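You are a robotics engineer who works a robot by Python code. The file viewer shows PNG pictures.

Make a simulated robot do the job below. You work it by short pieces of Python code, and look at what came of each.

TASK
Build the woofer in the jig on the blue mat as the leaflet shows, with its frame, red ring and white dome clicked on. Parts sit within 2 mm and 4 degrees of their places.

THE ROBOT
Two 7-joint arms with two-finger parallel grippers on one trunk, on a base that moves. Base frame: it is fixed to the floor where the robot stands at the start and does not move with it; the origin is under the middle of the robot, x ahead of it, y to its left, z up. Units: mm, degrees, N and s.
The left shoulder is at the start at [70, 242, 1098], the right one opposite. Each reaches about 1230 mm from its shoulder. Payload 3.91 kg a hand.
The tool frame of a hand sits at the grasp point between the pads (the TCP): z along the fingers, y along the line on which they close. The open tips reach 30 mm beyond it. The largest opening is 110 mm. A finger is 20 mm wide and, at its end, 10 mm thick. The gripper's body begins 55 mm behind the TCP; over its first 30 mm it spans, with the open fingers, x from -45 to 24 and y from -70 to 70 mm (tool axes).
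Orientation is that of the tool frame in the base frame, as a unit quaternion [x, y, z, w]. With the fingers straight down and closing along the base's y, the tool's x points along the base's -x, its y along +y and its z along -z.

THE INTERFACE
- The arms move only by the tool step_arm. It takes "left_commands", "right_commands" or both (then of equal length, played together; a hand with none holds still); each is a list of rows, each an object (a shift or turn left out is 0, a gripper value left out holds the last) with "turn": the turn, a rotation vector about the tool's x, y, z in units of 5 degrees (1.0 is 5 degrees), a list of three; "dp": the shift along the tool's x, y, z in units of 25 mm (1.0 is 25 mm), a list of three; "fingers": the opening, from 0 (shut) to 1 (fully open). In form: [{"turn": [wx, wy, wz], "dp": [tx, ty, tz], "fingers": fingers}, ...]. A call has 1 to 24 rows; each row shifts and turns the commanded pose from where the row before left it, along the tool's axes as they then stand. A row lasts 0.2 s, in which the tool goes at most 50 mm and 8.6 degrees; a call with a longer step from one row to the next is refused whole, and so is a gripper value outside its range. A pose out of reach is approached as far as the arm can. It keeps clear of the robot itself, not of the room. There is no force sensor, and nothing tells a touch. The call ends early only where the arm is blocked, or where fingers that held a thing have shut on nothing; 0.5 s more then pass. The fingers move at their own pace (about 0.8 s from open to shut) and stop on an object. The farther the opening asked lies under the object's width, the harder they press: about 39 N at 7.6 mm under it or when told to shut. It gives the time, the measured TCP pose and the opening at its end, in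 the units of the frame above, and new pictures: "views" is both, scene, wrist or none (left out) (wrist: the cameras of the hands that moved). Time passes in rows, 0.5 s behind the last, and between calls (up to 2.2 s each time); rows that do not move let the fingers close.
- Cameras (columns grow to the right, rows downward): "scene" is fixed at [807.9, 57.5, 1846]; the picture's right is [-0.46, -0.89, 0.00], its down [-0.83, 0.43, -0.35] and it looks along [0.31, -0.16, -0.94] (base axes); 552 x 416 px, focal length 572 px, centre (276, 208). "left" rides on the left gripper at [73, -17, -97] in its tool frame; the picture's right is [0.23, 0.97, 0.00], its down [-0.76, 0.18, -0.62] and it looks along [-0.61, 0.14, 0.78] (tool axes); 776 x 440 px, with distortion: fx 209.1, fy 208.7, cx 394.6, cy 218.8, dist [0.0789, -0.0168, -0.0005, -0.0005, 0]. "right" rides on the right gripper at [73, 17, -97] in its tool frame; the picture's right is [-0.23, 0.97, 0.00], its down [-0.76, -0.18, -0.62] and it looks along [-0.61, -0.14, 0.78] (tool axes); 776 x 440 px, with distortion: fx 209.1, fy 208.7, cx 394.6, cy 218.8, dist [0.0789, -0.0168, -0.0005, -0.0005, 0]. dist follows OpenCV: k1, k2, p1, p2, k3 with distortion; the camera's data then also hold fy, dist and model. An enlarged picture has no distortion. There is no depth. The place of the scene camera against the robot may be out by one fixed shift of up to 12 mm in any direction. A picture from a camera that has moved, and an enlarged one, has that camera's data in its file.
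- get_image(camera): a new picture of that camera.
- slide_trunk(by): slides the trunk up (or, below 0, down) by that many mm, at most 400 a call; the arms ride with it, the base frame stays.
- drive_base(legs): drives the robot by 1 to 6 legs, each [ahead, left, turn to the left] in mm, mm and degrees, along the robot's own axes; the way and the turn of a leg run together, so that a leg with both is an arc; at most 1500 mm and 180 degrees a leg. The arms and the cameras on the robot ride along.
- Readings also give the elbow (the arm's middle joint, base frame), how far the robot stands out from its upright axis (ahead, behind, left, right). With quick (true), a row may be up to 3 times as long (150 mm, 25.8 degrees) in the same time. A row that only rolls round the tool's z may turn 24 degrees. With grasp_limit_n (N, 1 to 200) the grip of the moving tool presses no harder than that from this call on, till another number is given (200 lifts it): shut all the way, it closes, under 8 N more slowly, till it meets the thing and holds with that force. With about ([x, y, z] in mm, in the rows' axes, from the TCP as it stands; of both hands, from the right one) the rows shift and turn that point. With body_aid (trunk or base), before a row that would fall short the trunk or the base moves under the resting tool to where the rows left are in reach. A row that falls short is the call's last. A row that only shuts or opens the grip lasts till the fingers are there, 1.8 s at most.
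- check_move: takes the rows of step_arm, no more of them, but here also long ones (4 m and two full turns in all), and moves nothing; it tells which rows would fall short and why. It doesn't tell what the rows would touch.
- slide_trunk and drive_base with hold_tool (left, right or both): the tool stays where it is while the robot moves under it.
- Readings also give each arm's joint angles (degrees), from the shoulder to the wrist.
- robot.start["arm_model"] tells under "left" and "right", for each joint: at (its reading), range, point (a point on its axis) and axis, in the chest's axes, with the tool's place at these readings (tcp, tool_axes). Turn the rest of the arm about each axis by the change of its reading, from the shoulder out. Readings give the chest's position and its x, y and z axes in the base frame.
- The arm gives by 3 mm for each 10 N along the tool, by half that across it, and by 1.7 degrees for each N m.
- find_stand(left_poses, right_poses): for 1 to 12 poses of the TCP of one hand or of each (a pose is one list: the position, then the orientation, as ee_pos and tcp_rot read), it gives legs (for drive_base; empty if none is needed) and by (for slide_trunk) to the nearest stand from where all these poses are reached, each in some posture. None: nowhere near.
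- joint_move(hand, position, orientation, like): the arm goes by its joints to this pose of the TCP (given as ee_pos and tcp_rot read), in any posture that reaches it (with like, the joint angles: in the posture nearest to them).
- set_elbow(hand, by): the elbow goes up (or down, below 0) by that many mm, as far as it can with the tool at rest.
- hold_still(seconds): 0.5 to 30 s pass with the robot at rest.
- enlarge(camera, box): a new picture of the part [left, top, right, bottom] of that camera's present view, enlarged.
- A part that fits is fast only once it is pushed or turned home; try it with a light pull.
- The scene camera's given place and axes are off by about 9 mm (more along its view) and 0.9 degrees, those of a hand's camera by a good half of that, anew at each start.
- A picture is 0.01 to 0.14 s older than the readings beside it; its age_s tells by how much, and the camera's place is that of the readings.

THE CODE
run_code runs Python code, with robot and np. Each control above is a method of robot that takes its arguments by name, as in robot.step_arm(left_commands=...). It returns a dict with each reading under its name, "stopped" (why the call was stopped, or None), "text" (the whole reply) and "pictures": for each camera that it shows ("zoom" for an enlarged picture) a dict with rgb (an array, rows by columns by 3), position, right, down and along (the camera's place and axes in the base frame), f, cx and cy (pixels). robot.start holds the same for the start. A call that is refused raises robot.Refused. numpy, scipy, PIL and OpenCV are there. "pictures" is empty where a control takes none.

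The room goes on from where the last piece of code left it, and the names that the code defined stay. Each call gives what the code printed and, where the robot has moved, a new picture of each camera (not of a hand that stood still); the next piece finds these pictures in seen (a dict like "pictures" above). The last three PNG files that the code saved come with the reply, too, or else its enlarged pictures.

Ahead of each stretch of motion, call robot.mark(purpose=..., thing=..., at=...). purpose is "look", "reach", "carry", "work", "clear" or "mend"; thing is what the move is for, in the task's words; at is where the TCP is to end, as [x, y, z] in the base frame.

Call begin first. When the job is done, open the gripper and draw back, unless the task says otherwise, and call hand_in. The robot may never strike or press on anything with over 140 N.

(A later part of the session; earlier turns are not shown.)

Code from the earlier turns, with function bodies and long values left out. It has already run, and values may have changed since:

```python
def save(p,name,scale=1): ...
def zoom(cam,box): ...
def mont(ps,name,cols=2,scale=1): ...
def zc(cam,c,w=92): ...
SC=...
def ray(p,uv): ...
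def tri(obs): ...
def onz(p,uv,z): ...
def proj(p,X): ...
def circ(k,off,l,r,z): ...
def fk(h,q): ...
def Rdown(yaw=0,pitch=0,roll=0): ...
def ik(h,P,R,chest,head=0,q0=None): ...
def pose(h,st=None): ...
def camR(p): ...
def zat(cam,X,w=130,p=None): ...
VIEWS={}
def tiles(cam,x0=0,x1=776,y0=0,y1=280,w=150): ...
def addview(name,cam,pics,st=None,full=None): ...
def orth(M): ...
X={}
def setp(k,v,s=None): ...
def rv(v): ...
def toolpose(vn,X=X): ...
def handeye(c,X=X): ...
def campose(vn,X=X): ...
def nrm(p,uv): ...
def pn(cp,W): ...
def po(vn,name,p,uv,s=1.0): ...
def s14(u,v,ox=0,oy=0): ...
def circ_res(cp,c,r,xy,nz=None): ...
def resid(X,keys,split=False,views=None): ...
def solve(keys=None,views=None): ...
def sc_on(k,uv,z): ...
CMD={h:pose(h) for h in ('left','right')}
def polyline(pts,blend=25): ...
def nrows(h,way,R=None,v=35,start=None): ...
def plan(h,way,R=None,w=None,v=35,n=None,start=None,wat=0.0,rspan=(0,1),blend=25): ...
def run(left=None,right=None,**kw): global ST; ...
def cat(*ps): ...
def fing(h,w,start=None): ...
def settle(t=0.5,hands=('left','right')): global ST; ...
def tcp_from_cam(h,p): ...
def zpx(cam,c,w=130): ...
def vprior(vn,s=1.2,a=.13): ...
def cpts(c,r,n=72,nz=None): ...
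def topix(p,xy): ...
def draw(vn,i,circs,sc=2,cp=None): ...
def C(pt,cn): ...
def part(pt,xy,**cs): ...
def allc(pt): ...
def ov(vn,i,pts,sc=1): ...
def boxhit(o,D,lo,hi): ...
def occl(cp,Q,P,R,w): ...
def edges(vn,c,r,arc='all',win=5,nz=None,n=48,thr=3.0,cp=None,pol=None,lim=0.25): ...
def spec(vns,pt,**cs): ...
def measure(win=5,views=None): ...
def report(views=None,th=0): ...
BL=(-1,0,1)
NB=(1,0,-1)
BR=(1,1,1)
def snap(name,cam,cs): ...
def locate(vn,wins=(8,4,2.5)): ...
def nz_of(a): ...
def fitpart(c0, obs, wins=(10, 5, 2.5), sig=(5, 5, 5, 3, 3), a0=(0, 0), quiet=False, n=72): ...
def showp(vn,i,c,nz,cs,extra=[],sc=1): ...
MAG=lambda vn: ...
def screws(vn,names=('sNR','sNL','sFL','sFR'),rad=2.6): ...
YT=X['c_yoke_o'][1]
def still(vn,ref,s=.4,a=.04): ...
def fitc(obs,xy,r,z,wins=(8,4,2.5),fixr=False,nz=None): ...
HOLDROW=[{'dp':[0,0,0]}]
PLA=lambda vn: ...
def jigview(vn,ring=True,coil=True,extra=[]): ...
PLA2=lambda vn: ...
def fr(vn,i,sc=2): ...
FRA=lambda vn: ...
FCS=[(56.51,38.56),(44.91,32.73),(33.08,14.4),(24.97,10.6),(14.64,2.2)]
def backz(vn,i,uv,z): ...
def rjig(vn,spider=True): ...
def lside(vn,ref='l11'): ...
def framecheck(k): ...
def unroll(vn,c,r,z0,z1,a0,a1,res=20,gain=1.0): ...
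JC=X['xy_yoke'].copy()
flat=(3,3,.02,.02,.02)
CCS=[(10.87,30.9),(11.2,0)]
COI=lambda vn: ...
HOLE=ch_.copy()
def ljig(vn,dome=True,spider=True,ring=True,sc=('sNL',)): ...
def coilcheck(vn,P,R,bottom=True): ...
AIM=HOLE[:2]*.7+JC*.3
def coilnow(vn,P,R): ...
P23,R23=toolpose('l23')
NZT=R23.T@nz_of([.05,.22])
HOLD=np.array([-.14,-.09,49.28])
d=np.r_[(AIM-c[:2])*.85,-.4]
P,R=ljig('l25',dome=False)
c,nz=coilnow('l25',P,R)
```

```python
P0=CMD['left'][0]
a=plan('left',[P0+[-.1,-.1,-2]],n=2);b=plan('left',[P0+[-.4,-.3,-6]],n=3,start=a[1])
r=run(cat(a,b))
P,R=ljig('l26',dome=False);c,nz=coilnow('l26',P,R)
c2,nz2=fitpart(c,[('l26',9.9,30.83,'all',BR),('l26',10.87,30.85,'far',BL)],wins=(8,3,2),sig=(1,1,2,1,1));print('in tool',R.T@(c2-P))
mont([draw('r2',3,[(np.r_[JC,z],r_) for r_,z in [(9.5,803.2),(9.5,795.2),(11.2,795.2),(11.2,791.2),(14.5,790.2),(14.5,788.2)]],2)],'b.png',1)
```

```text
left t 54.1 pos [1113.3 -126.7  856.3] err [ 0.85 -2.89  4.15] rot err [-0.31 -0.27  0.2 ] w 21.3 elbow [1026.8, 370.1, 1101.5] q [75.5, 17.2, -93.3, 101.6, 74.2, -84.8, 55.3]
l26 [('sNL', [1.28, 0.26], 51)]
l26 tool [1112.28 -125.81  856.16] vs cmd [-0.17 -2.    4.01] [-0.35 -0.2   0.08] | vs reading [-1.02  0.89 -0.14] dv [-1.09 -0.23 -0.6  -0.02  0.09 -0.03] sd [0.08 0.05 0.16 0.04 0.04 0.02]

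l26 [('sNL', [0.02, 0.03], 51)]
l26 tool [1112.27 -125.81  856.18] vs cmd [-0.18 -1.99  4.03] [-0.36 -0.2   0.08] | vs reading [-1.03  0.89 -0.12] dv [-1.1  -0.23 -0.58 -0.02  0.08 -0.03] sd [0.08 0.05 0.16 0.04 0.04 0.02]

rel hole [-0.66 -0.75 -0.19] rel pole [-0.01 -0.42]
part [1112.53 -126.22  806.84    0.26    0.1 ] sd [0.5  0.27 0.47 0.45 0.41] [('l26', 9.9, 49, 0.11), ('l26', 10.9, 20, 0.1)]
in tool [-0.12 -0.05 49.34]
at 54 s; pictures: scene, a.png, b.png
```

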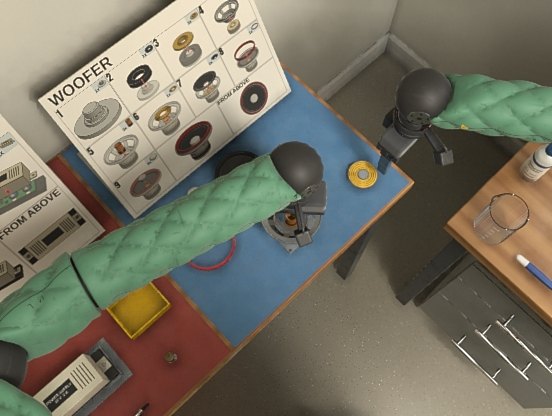

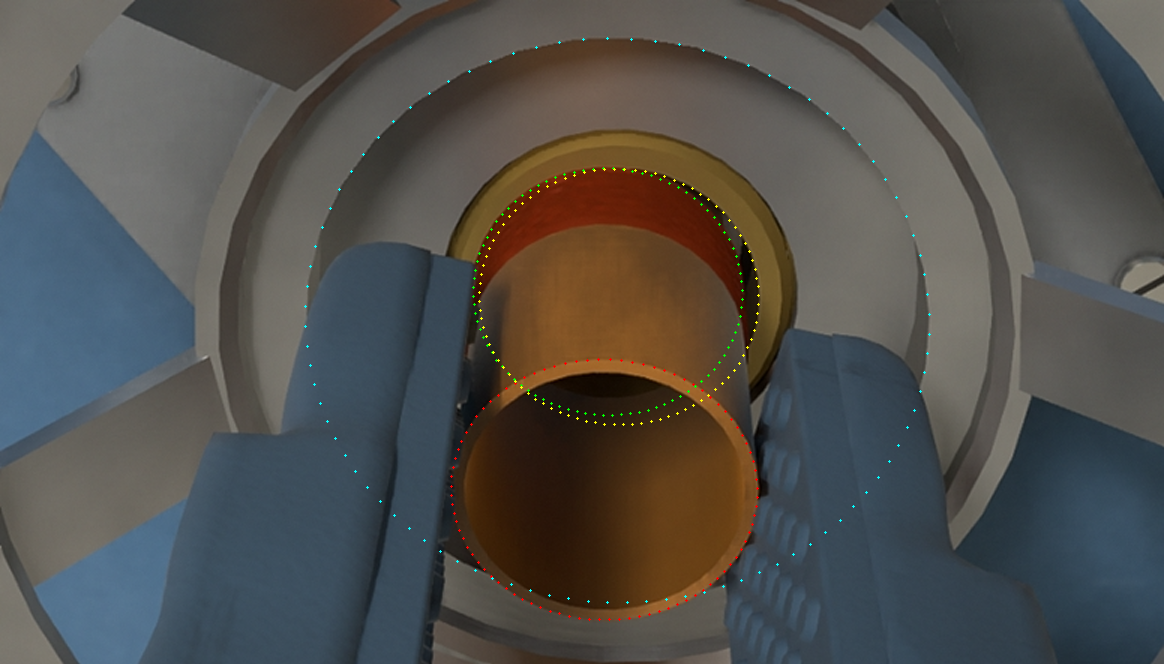

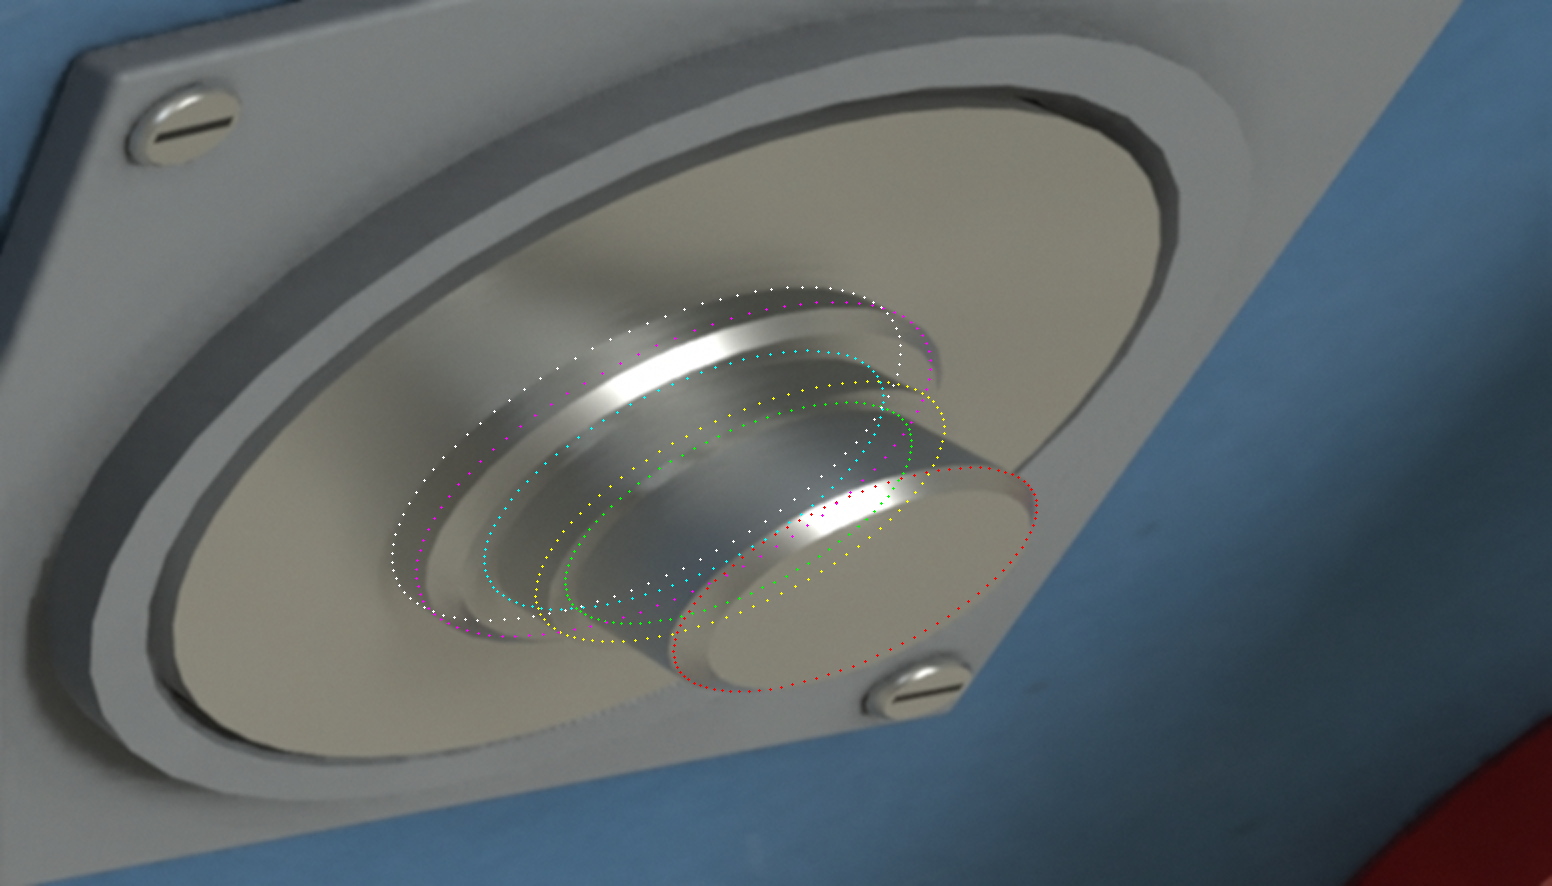

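```python
robot.mark(purpose='mend',thing='voice coil',at=[JC[0],JC[1],855])
P0=CMD['left'][0]
a=plan('left',[P0+[.1,0,3.6]],n=1);b=plan('left',[P0+[.65,.45,3.6]],n=2,start=a[1])
r=run(cat(a,b))
P,R=ljig('l27',dome=False);c,nz=coilnow('l27',P,R)
```

```text
left t 55.0 pos [1113.6 -125.   856.1] err [ 0.5  -1.64  0.35] rot err [-0.53 -0.21  0.09] w 21.3 elbow [1023.6, 374.7, 1103.4] q [75.5, 17.4, -93.3, 101.9, 74.1, -84.8, 55.4]
l27 [('sNL', [0.81, 0.57], 49)]
l27 tool [1112.37 -125.13  855.97] vs cmd [-0.73 -1.77  0.22] [-0.45 -0.26  0.06] | vs reading [-1.23 -0.13 -0.13] dv [-0.69 -0.6  -0.81  0.05 -0.01  0.01] sd [0.08 0.05 0.16 0.04 0.04 0.02]

l27 [('sNL', [0.01, 0.02], 49)]
l27 tool [1112.35 -125.13  855.99] vs cmd [-0.75 -1.76  0.24] [-0.46 -0.27  0.06] | vs reading [-1.25 -0.13 -0.11] dv [-0.71 -0.59 -0.79  0.04 -0.01  0.01] sd [0.08 0.05 0.16 0.04 0.04 0.02]

rel hole [-0.52 -0.16 -0.39] rel pole [0.13 0.17]
at 55 s; pictures: scene, a.png
```

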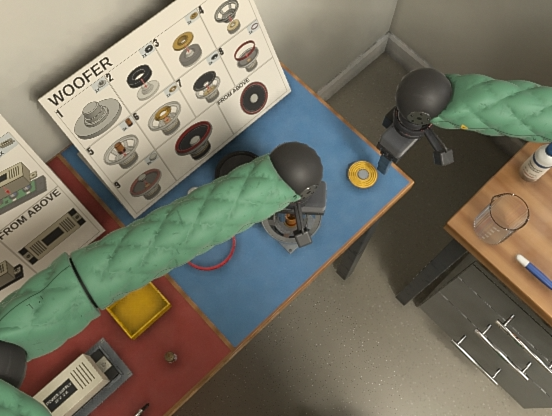

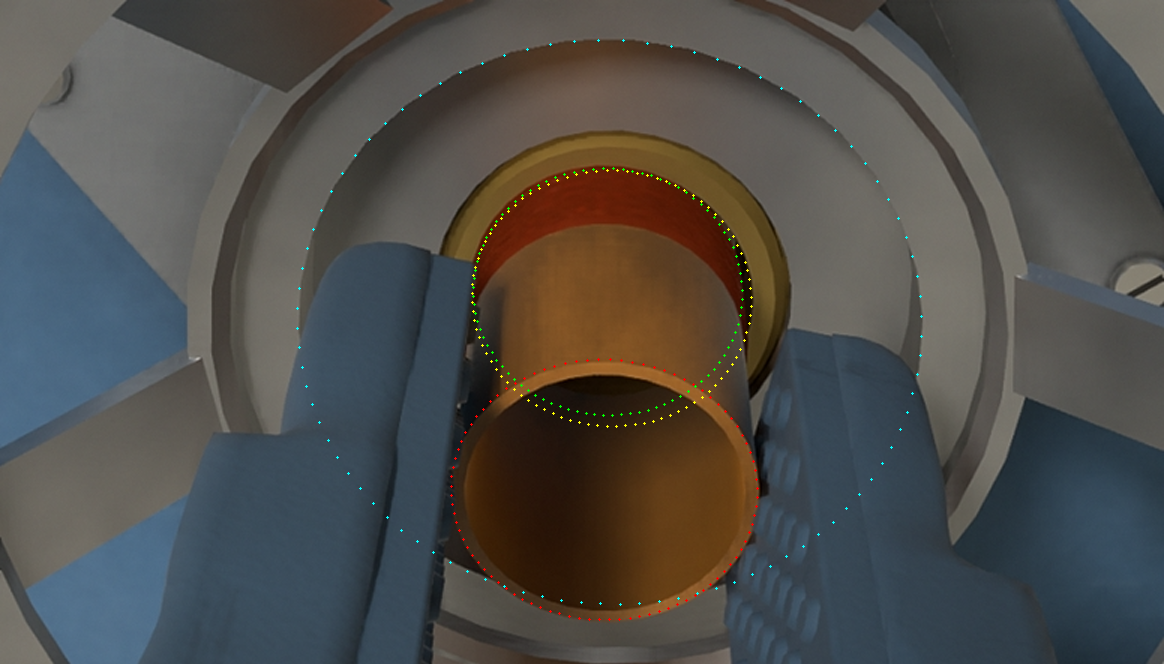

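```python
P0=CMD['left'][0]
r=run(plan('left',[P0+[.35,0,1.4]],n=1))
P,R=ljig('l28',dome=False);c,nz=coilnow('l28',P,R)
c2,nz2=fitpart(c,[('l28',9.9,30.83,'all',BR),('l28',10.87,30.85,'far',BL),('l28',11.25,0.1,'near',(-1,0,0))],wins=(4,3,2),sig=(1,1,.3,1,1));print('in tool',R.T@(c2-P),c2-HOLE)
```

```text
left t 55.3 pos [1113.6 -125.1  856.1] err [ 0.15 -1.74 -1.05] rot err [-0.45 -0.35  0.09] w 21.3 elbow [1023.6, 374.7, 1103.4] q [75.5, 17.3, -93.3, 101.9, 74.1, -84.8, 55.4]
l28 [('sNL', [0.9, 0.52], 47)]
l28 tool [1112.33 -125.07  855.94] vs cmd [-1.12 -1.7  -1.21] [-0.44 -0.28  0.07] | vs reading [-1.27  0.03 -0.16] dv [-0.72 -0.47 -0.87 -0.    0.04  0.02] sd [0.08 0.05 0.16 0.04 0.04 0.02]

l28 [('sNL', [0.01, 0.03], 47)]
l28 tool [1112.32 -125.06  855.97] vs cmd [-1.13 -1.7  -1.18] [-0.45 -0.28  0.07] | vs reading [-1.28  0.04 -0.13] dv [-0.73 -0.47 -0.84 -0.01  0.03  0.02] sd [0.08 0.05 0.16 0.04 0.04 0.02]

rel hole [-0.54 -0.09 -0.41] rel pole [0.11 0.24]
part [1112.78 -125.72  806.48    0.4     0.42] sd [0.38 0.14 0.33 0.38 0.24] [('l28', 9.9, 50, 0.14), ('l28', 10.9, 20, 0.14), ('l28', 11.2, 3, 1.96)]
in tool [-0.32 -0.13 49.49] [-0.4  -0.21 -0.62]
at 55 s; pictures: scene, a.png
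```

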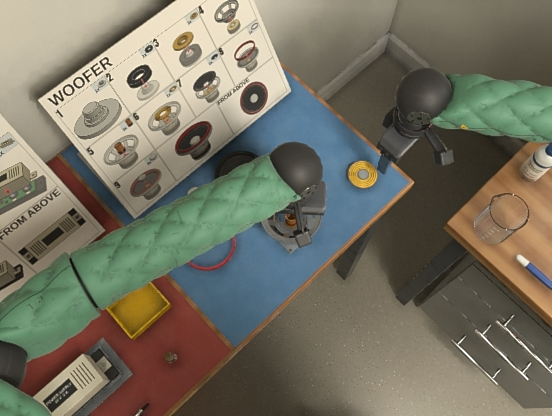

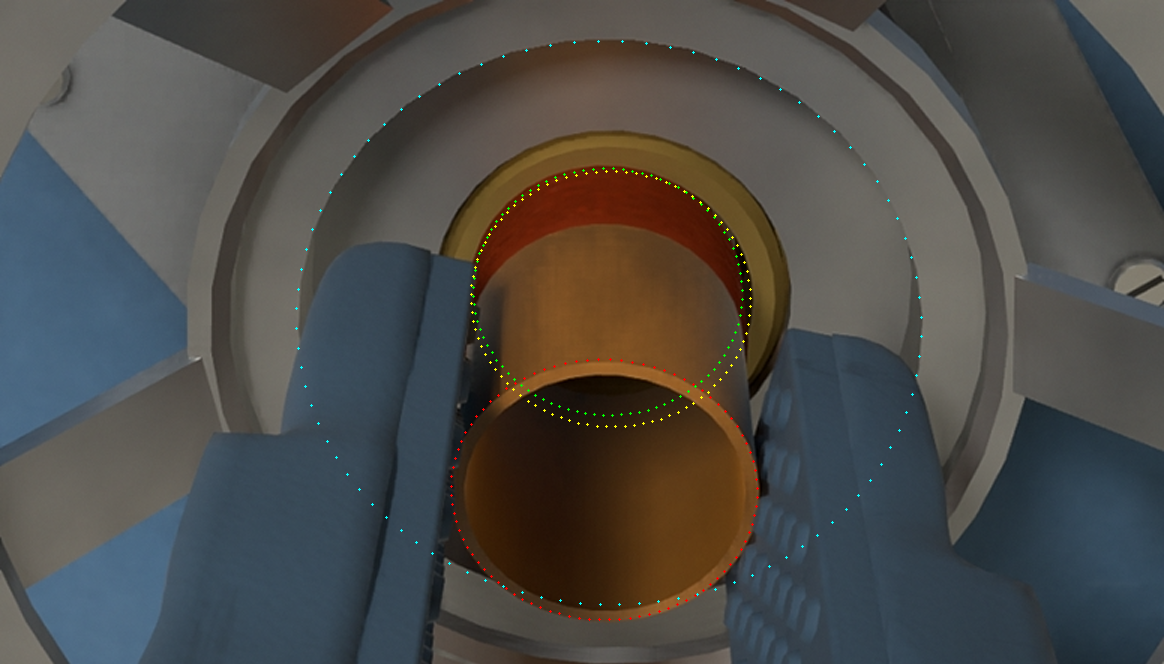

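```python
P0=CMD['left'][0];print(P0)
r=run(plan('left',[P0+[.1,.35,1.3]],n=2))
P,R=ljig('l29',dome=False);c,nz=coilnow('l29',P,R)
```

```text
[1113.45 -123.36  857.15]
left t 56.1 pos [1113.  -124.6  858. ] err [-0.55 -1.59 -0.45] rot err [-0.45 -0.35  0.09] w 21.3 elbow [1025.1, 369.9, 1105.1] q [75.6, 17.4, -93.2, 102.0, 74.1, -84.9, 55.4]
l29 [('sNL', [-0.0, 0.46], 49)]
l29 tool [1112.81 -124.65  856.94] vs cmd [-0.74 -1.64 -1.51] [-0.38 -0.26  0.07] | vs reading [-0.19 -0.05 -1.06] dv [ 0.31 -0.45 -1.08  0.03  0.12  0.02] sd [0.08 0.06 0.16 0.04 0.04 0.02]

l29 [('sNL', [0.01, 0.03], 49)]
l29 tool [1112.79 -124.65  856.96] vs cmd [-0.76 -1.63 -1.49] [-0.39 -0.26  0.07] | vs reading [-0.21 -0.05 -1.04] dv [ 0.29 -0.44 -1.06  0.02  0.11  0.02] sd [0.08 0.06 0.16 0.04 0.04 0.02]

rel hole [-0.08  0.38  0.59] rel pole [0.57 0.71]
at 56 s; pictures: scene, a.png
```

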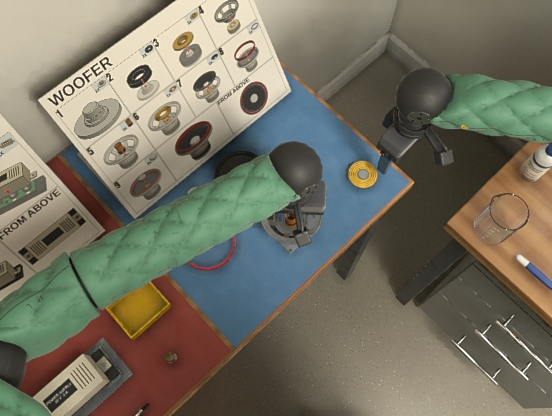

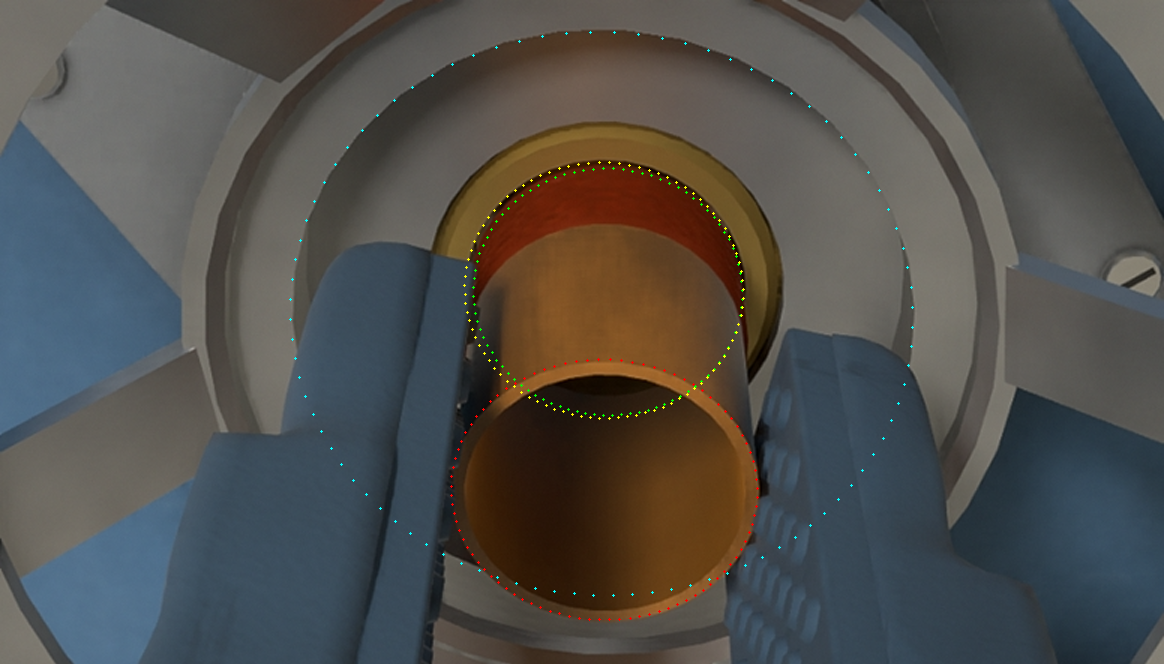

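```python
robot.mark(purpose='carry',thing='voice coil',at=[JC[0],JC[1],845])
P0=CMD['left'][0]
a=plan('left',[P0+[.35,0,-.6]],n=1);b=plan('left',[P0+[.35,0,-3.2]],n=4,start=a[1])
r=run(cat(a,b))
P,R=ljig('l30',dome=False);c,nz=coilnow('l30',P,R)
```

```text
left t 57.6 pos [1113.8 -124.9  854.3] err [-0.1  -1.89 -0.95] rot err [-0.42 -0.24  0.09] w 21.3 elbow [1023.5, 372.1, 1102.0] q [75.4, 17.4, -93.3, 101.7, 73.9, -84.8, 55.2]
l30 [('sNL', [-0.05, 0.12], 54)]
l30 tool [1113.89 -124.87  854.26] vs cmd [-0.01 -1.85 -0.99] [-0.38 -0.26  0.06] | vs reading [ 0.09  0.03 -0.04] dv [ 0.15 -0.13 -0.51  0.07  0.01  0.05] sd [0.08 0.05 0.16 0.04 0.04 0.02]

l30 [('sNL', [0.01, 0.03], 54)]
l30 tool [1113.89 -124.87  854.26] vs cmd [-0.01 -1.85 -0.99] [-0.38 -0.26  0.06] | vs reading [ 0.09  0.03 -0.04] dv [ 0.15 -0.13 -0.51  0.07  0.01  0.05] sd [0.08 0.05 0.16 0.04 0.04 0.02]

rel hole [ 1.01  0.17 -2.12] rel pole [1.66 0.5 ]
at 58 s; pictures: scene, left, a.png
```

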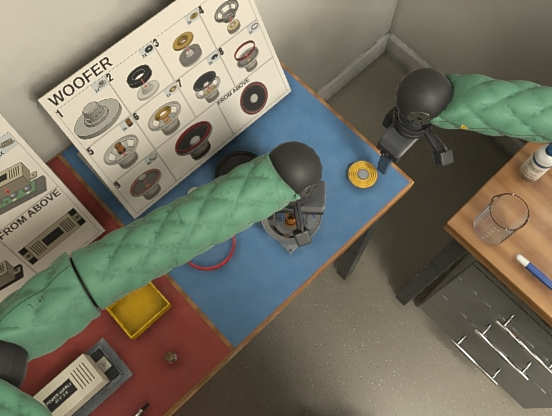

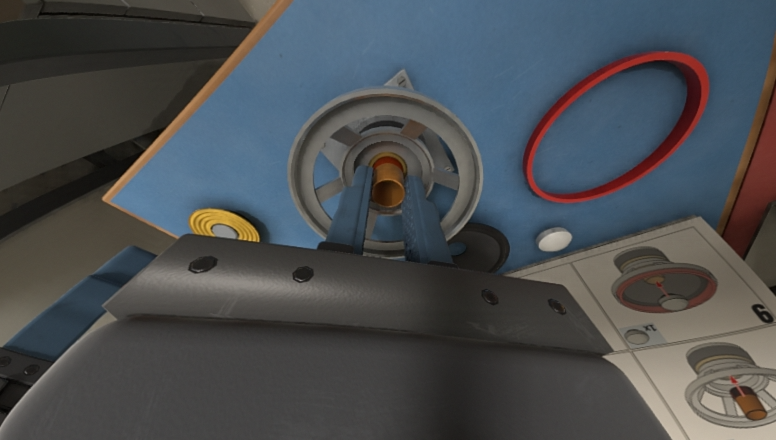

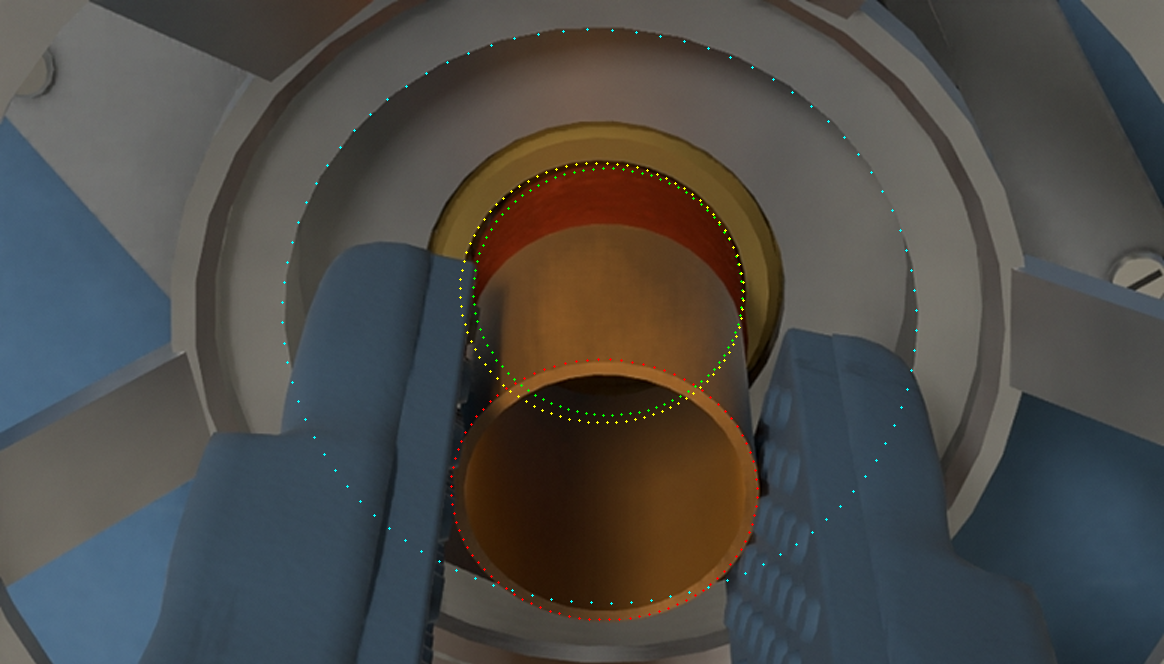

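```python
P0=CMD['left'][0]
a=plan('left',[P0+[-1.35,-.3,-.3]],n=1);b=plan('left',[P0+[-1.35,-.3,-8.7]],n=5,start=a[1])
r=run(cat(a,b))
P,R=ljig('l31',dome=False);c,nz=coilnow('l31',P,R)
c2,nz2=fitpart(c,[('l31',9.9,30.83,'all',BR),('l31',10.87,30.85,'far',BL)],wins=(6,3,2),sig=(1,1,1,1,1));print('in tool',R.T@(c2-P),c2)
```

```text
left t 58.9 pos [1113.3 -126.2  845.2] err [ 0.75 -2.89 -1.35] rot err [-0.31 -0.27  0.09] w 21.3 elbow [1025.0, 369.5, 1097.3] q [74.8, 17.3, -93.6, 101.4, 73.4, -84.3, 55.1]
l31 [('sNL', [0.88, -0.52], 48)]
l31 tool [1112.58 -124.33  846.01] vs cmd [ 0.03 -1.02 -0.54] [-0.51 -0.26  0.06] | vs reading [-0.72  1.87  0.81] dv [-0.94  0.6   0.36 -0.1  -0.   -0.01] sd [0.07 0.05 0.15 0.04 0.04 0.02]

l31 [('sNL', [-0.01, -0.02], 48)]
l31 tool [1112.57 -124.33  846.03] vs cmd [ 0.02 -1.01 -0.52] [-0.52 -0.27  0.06] | vs reading [-0.73  1.87  0.83] dv [-0.96  0.6   0.38 -0.11 -0.01 -0.01] sd [0.07 0.05 0.15 0.04 0.04 0.02]

rel hole [ -0.3    0.59 -10.34] rel pole [0.35 0.92]
part [1112.85 -124.96  796.8     0.42    0.4 ] sd [0.48 0.28 0.45 0.43 0.42] [('l31', 9.9, 49, 0.13), ('l31', 10.9, 20, 0.1)]
in tool [-0.14 -0.13 49.23] [1112.85 -124.96  796.8 ]
at 59 s; pictures: scene, left, a.png
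```

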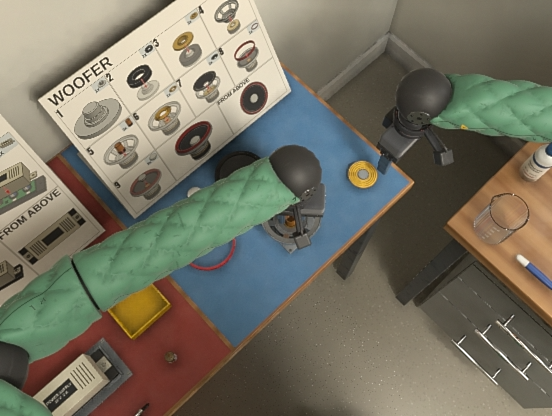

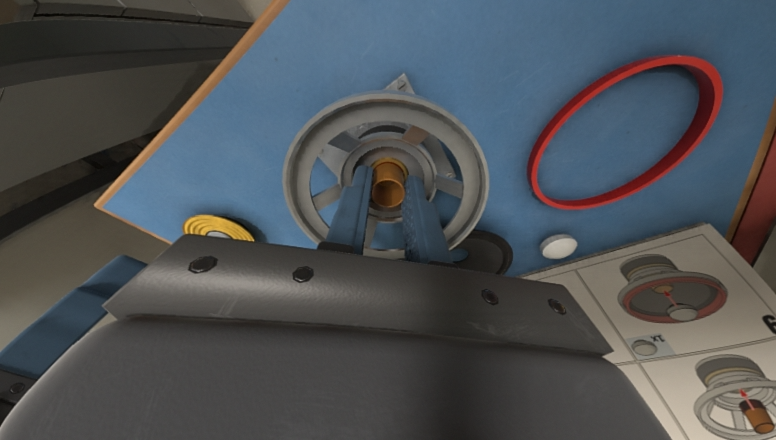

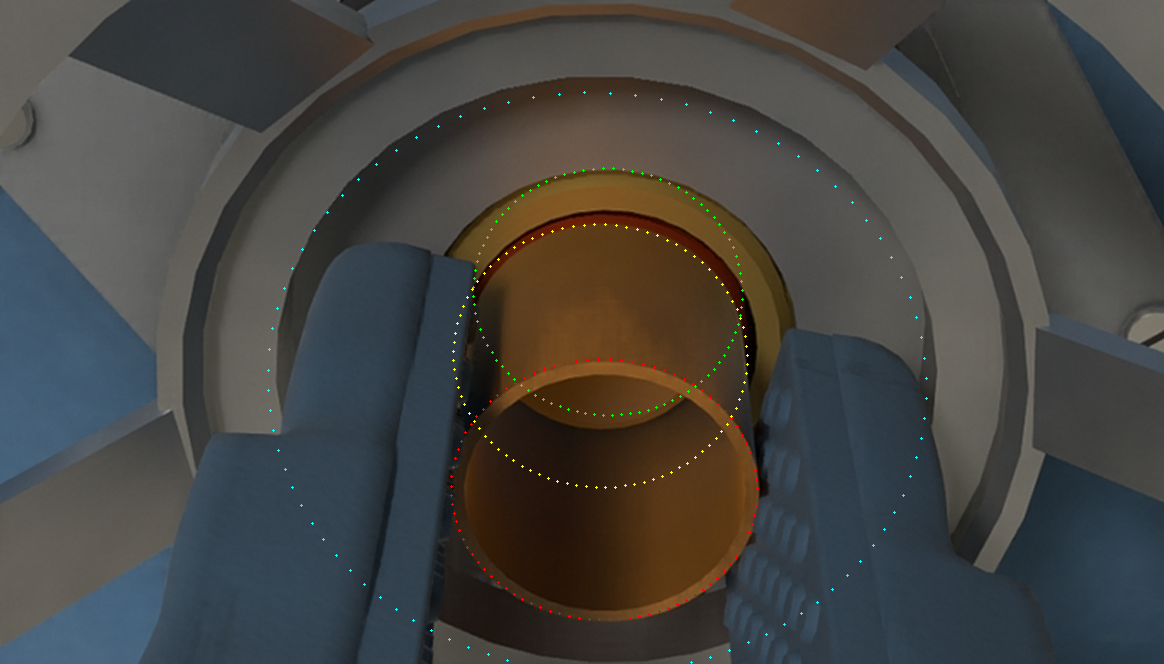

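```python
FRB=lambda vn:[(vn,56.51,38.56,'far',(-1,-.3,.3)),(vn,45.28,30.1,'far',NB),(vn,24.97,10.6,'near',BR),(vn,56.5,30.4,'near',None)]
FR,nzf=fitpart([1112.4,-124.6,804.7],FRB('l31'),wins=(8,3,2));print('frame vs jig',FR[:2]-JC)
ch_,_=fitpart(np.r_[FR[:2],807.1],[('l31',11.69,0,'near',BR)],wins=(5,2),sig=flat)
vr=snap('r31','right',[(690,190,190),(690,260,190),(450,180,150),(640,160,150),(700,110,150),(700,160,150)]);still('r31','r21');vr['others']=[(P,R,21.3)]
screws('r31',('sNR','sFR','sNL'));spec('r31','spider',o=('far',BL));spec('r31','cone',h=('far',NB));locate('r31',(4,2))
cm,_=fitpart(np.r_[JC,YT],[('r31',29.46,12,'near',BR),('r31',29.46,0,'near',BR)],wins=(6,2),sig=flat);print('magnet',cm[:2]-JC)
cm,_=fitpart(np.r_[JC,YT],[('r21',29.46,12,'near',BR),('r21',29.46,0,'near',BR)],wins=(6,2),sig=flat);print('magnet before',cm[:2]-JC)
mont([showp('l31',1,FR,nzf,FCS,sc=1.5),showp('r31',0,FR,nzf,FCS+[(28,-.7),(28,-4.7)],sc=1.5)],'a.png',1)
```

```text
part [1112.44 -124.55  804.61   -0.08   -0.07] sd [0.06 0.04 0.05 0.12 0.12] [('l31', 56.5, 24, 0.22), ('l31', 45.3, 10, 0.66), ('l31', 25.0, 22, 0.25), ('l31', 56.5, 11, 0.39)]
frame vs jig [-0.09  1.29]
part [1112.34 -124.55  807.1    -0.      0.  ] sd [0.05 0.05 0.02 0.02 0.02] [('l31', 11.7, 21, 0.06)]
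r31 [('sNR', [-0.12, 0.1], 36), ('sFR', [-0.13, 0.08], 52), ('sNL', [-0.11, 0.17], 48)]
r31 tool [1130.13 -364.27  859.9 ] vs cmd [ 2.13 -2.27  1.9 ] [0.11 0.02 0.1 ] | vs reading [ 0.33  1.43 -0.6 ] dv [ 0.1  -0.05 -0.03 -0.01 -0.01 -0.  ] sd [0.14 0.1  0.15 0.03 0.04 0.03]

part [1112.23 -125.01  788.16    0.      0.  ] sd [0.05 0.05 0.02 0.02 0.02] [('r31', 29.5, 28, 0.2), ('r31', 29.5, 24, 0.13)]
magnet [-0.29  0.83]
part [1112.61 -125.51  788.16    0.      0.  ] sd [0.05 0.05 0.02 0.02 0.02] [('r21', 29.5, 27, 0.15), ('r21', 29.5, 20, 0.2)]
magnet before [0.08 0.33]
at 59 s; pictures: a.png
```

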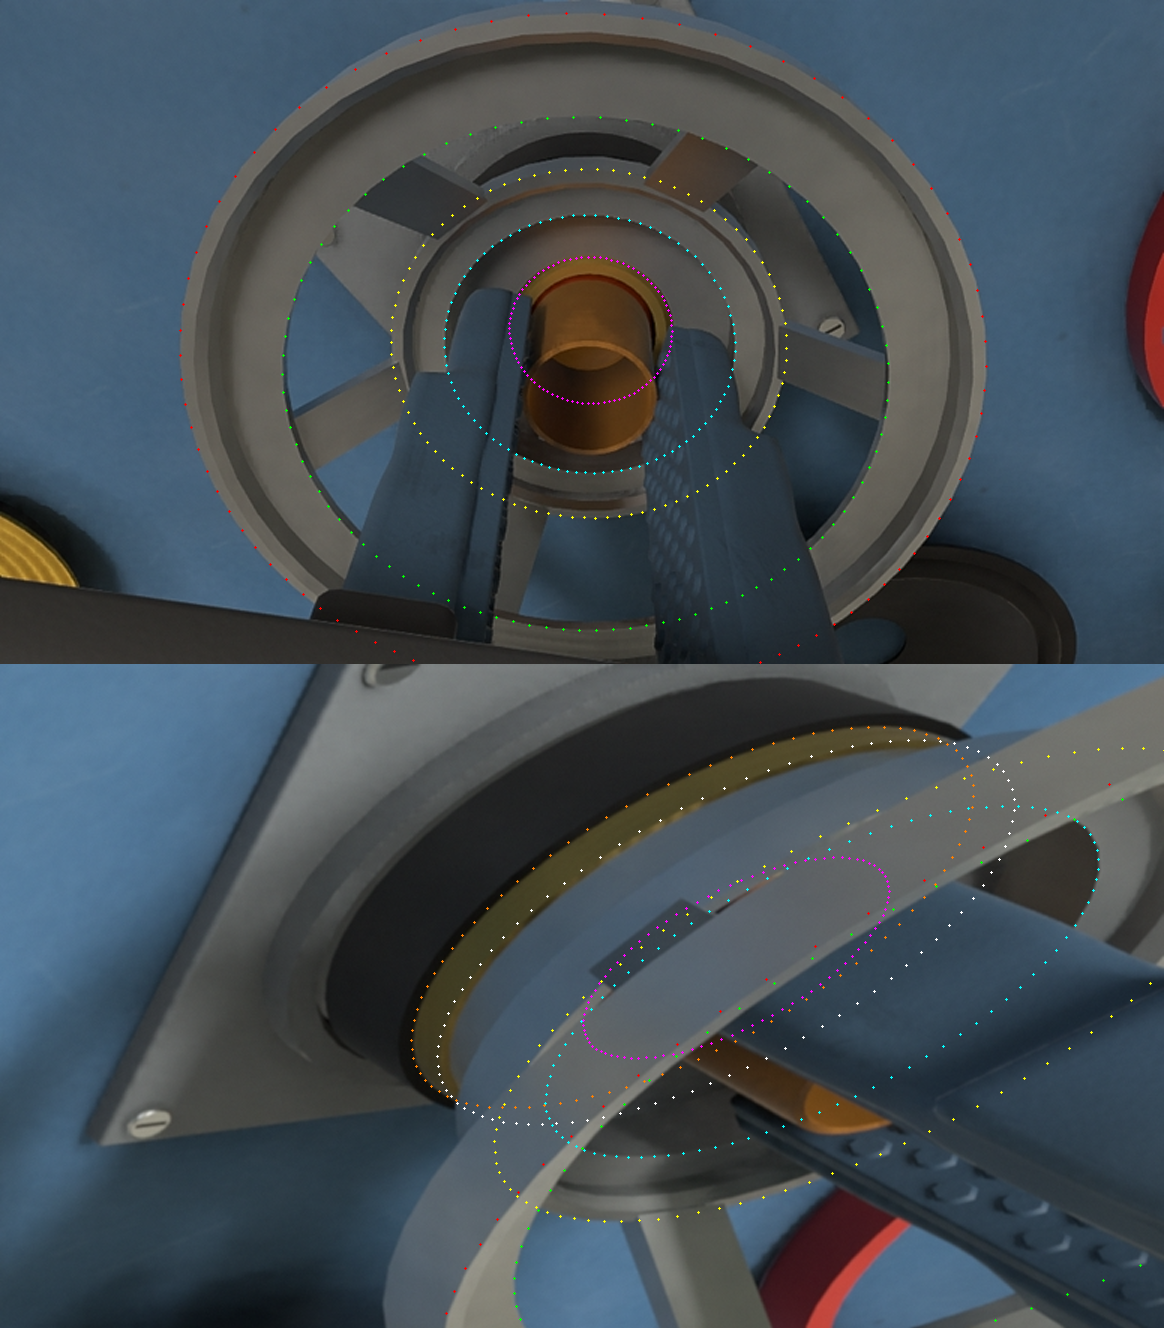

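```python
P0=CMD['left'][0]
a=plan('left',[P0+[-.1,-.9,0]],n=1)
r=run(cat(a,(HOLDROW*2,a[1]),fing('left',27.5,a[1])))
P,R=ljig('l32',dome=False)
FR,nzf=fitpart(FR,FRB('l32'),wins=(8,3,2));print('frame vs jig',FR[:2]-JC)
cc,nzc=fitpart(np.r_[JC,796],[('l32',9.9,30.83,'all',BR),('l32',10.87,30.85,'far',BL)],wins=(8,3,2),sig=(1,1,2,.3,.3));print('coil',cc[:2]-JC)
mont([showp('l32',0,cc,nzc,CCS,sc=1.5)],'a.png',1)
# spider edge thickness
print(X['c_spider_o'],fitc([('r2','near',BL),('r11','near',BL),('l32','near',BL),('r20','near',BL),('l11','near',BL)],X['xy_spider'],29.04,789.8,wins=(5,2),fixr=True),
 fitc([('r2','far',BL),('r11','far',BL),('l32','far',BL),('r20','far',BL),('l11','far',BL)],X['xy_spider'],29.04,791.5,wins=(5,2),fixr=True))
mont([VIEWS['l11']['pics'][7],VIEWS['l32']['pics'][6],VIEWS['r20']['pics'][6],VIEWS['r12']['pics'][5]],'b.png')
```

```text
left t 59.9 pos [1113.8 -126.2  845.3] err [ 1.35 -1.99 -1.25] rot err [-0.04 -0.58  0.09] w 28.0 elbow [1027.4, 368.2, 1101.9] q [75.5, 17.1, -94.4, 101.3, 73.6, -84.0, 55.5]
l32 [('sNL', [0.41, -0.06], 46)]
l32 tool [1112.99 -125.19  845.49] vs cmd [ 0.54 -0.98 -1.06] [-0.09 -0.54  0.13] | vs reading [-0.81  1.01  0.19] dv [-0.35  0.11 -0.23 -0.03  0.03  0.03] sd [0.07 0.05 0.15 0.04 0.04 0.02]

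l32 [('sNL', [-0.0, -0.0], 46)]
l32 tool [1112.98 -125.19  845.51] vs cmd [ 0.53 -0.97 -1.04] [-0.1  -0.54  0.13] | vs reading [-0.82  1.01  0.21] dv [-0.36  0.12 -0.2  -0.03  0.02  0.03] sd [0.07 0.05 0.15 0.04 0.04 0.02]

part [1112.47 -125.1   804.7     0.25   -0.26] sd [0.06 0.04 0.05 0.12 0.12] [('l32', 56.5, 23, 0.22), ('l32', 45.3, 7, 0.97), ('l32', 25.0, 22, 0.19), ('l32', 56.5, 11, 0.32)]
frame vs jig [-0.05  0.74]
part [1113.02 -125.4   796.15   -0.49    0.05] sd [0.36 0.15 0.3  0.38 0.23] [('l32', 9.9, 68, 0.08), ('l32', 10.9, 34, 0.15)]
coil [0.5  0.44]
[ 29.04 791.58] (array([ 29.04, 790.4 ]), array([0.01, 0.05]), [17, 5, 0, 20, 0], 0.22) (array([ 29.04, 791.58]), array([0.01, 0.03]), [21, 14, 0, 33, 0], 0.08)
at 60 s; pictures: scene, left, a.png, b.png
```

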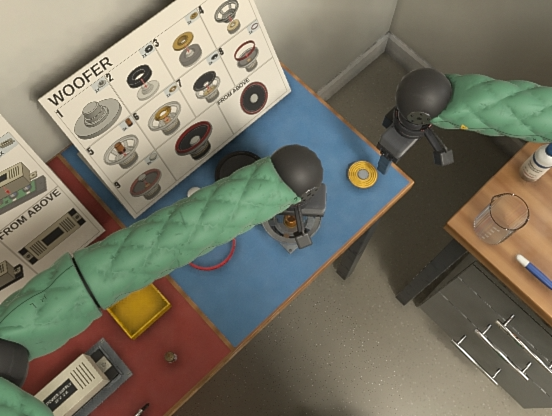

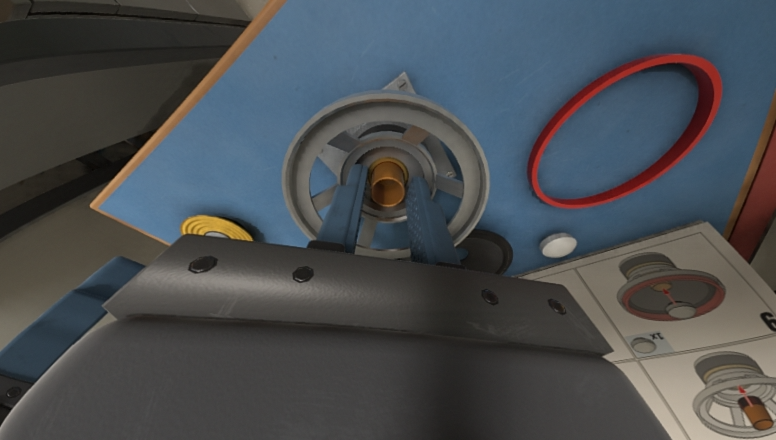

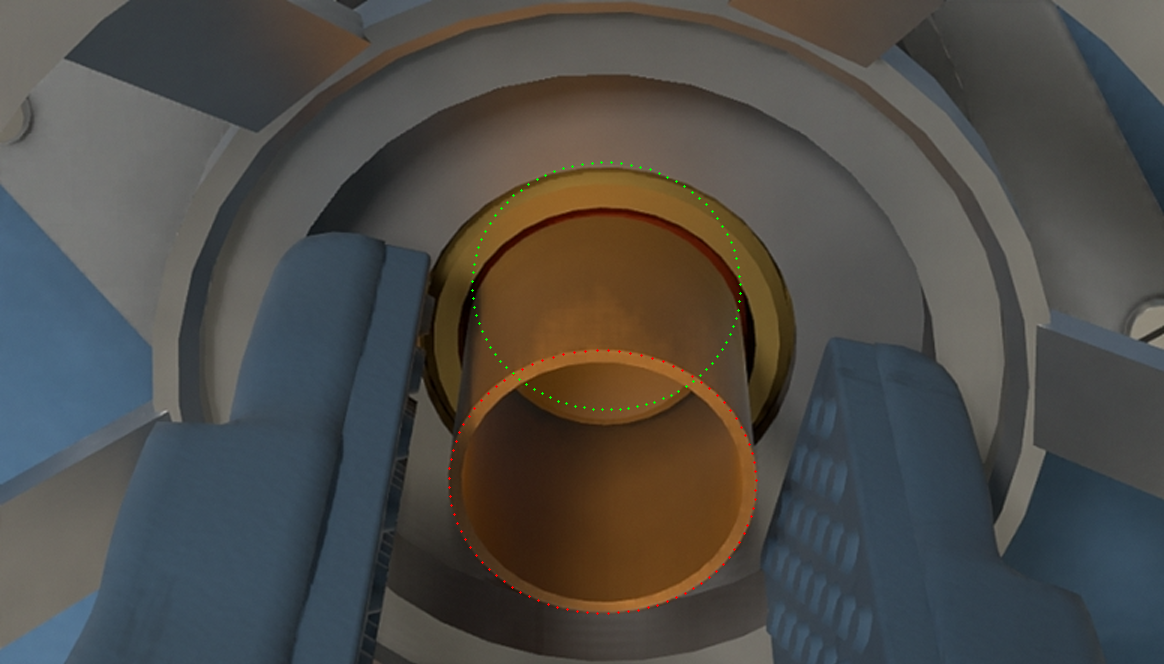

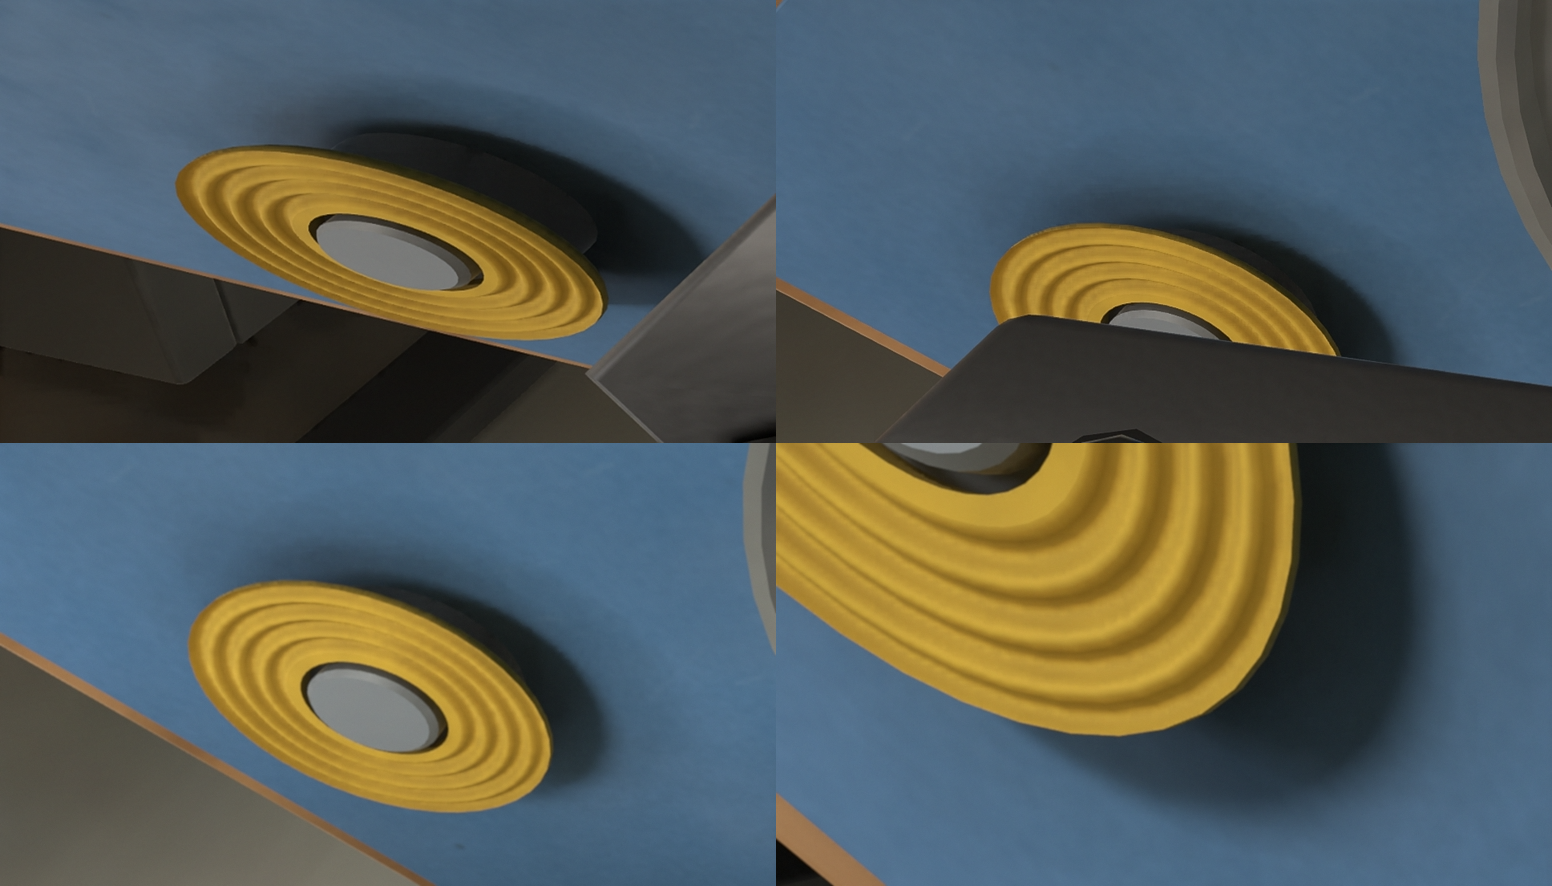

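```python
t_,R_=handeye('left');d_=R_@np.r_[nrm(VIEWS['l32']['pics'][0],(232/1.5,425/1.5)),1];print('finger step',t_+d_*(8-t_[0])/d_[0])
d_=R_@np.r_[nrm(VIEWS['l32']['pics'][0],(157/1.5,421/1.5)),1];print('finger step outer',t_+d_*(8-t_[0])/d_[0])
an=[]
for a_,b_ in [((355,207),(417,155)),((681,132),(755,163)),((291,416),(314,469)),((886,353),(884,420))]:
    m=(backz('l31',1,np.array(a_)/1.5,835.5)+backz('l31',1,np.array(b_)/1.5,835.5))/2-[1112.44,-124.55,0];an.append(np.degrees(np.arctan2(m[1],m[0]))%60)
print(an,np.mean(an))
RS=Rdown(float(np.mean(an)))
CMD['left']=(CMD['left'][0]+[0,-1.5,-.9],rv([-.38,-.25,.06])@CMD['left'][1]);CMD['right']=toolpose('r31')
P0=CMD['left'][0];g=np.r_[X['xy_spider'],818.5]
robot.mark(purpose='reach',thing='spider',at=g.tolist())
pl_=plan('left',[[P0[0],P0[1],898],[1165,80,890],[1175,120,865]],Rdown(-40),w=110,n=10,wat=.35,rspan=(.2,.9),blend=15)
a=plan('right',[g+[0,-8,24],g+[0,0,9]],RS,n=5)
pr_=cat((HOLDROW*5,None),a)
r=run(pl_,pr_)
vr=snap('r33','right',[(395,175,180),(660,220,230),(620,190,150),(200,130,200),(700,150,150)])
vl=snap('l33','left',[(110,220,220),(80,260,160),(80,200,150),(250,150,220),(160,190,150),(330,230,130)])
addview('s33','scene',[zc('scene',(290,217)),zc('scene',SC['cone'])])
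al=['spider','jig','ring','dome','cone']
mont([ov('r33',i,al) for i in (0,1,3)]+[ov('l33',i,al) for i in (0,1,3)],'a.png')
```

```text
finger step [  8.   -24.91   5.09]
finger step outer [  8.   -29.19   3.96]
[np.float64(16.87733870340236), np.float64(20.735294351680892), np.float64(17.19990051209949), np.float64(21.343407186806672)] 19.038985188497353
left t 62.4 pos [1175.5  117.6  862.8] err [ 0.5 -2.4 -2.2] rot err [-0.14  0.29 -0.13] w 109.7 elbow [944.1, 562.2, 1134.6] q [77.3, 39.5, -93.1, 106.1, 77.2, -81.9, 27.3]
right t 62.4 pos [1137.  -301.4  827.9] err [-0.79 -0.49  0.4 ] rot err [0.19 0.26 0.07] w 74.1 elbow [805.6, -679.9, 1098.5] q [63.0, 57.8, -80.2, 111.5, -108.4, 82.7, -145.2]
at 62 s; pictures: scene, right, left, a.png
```

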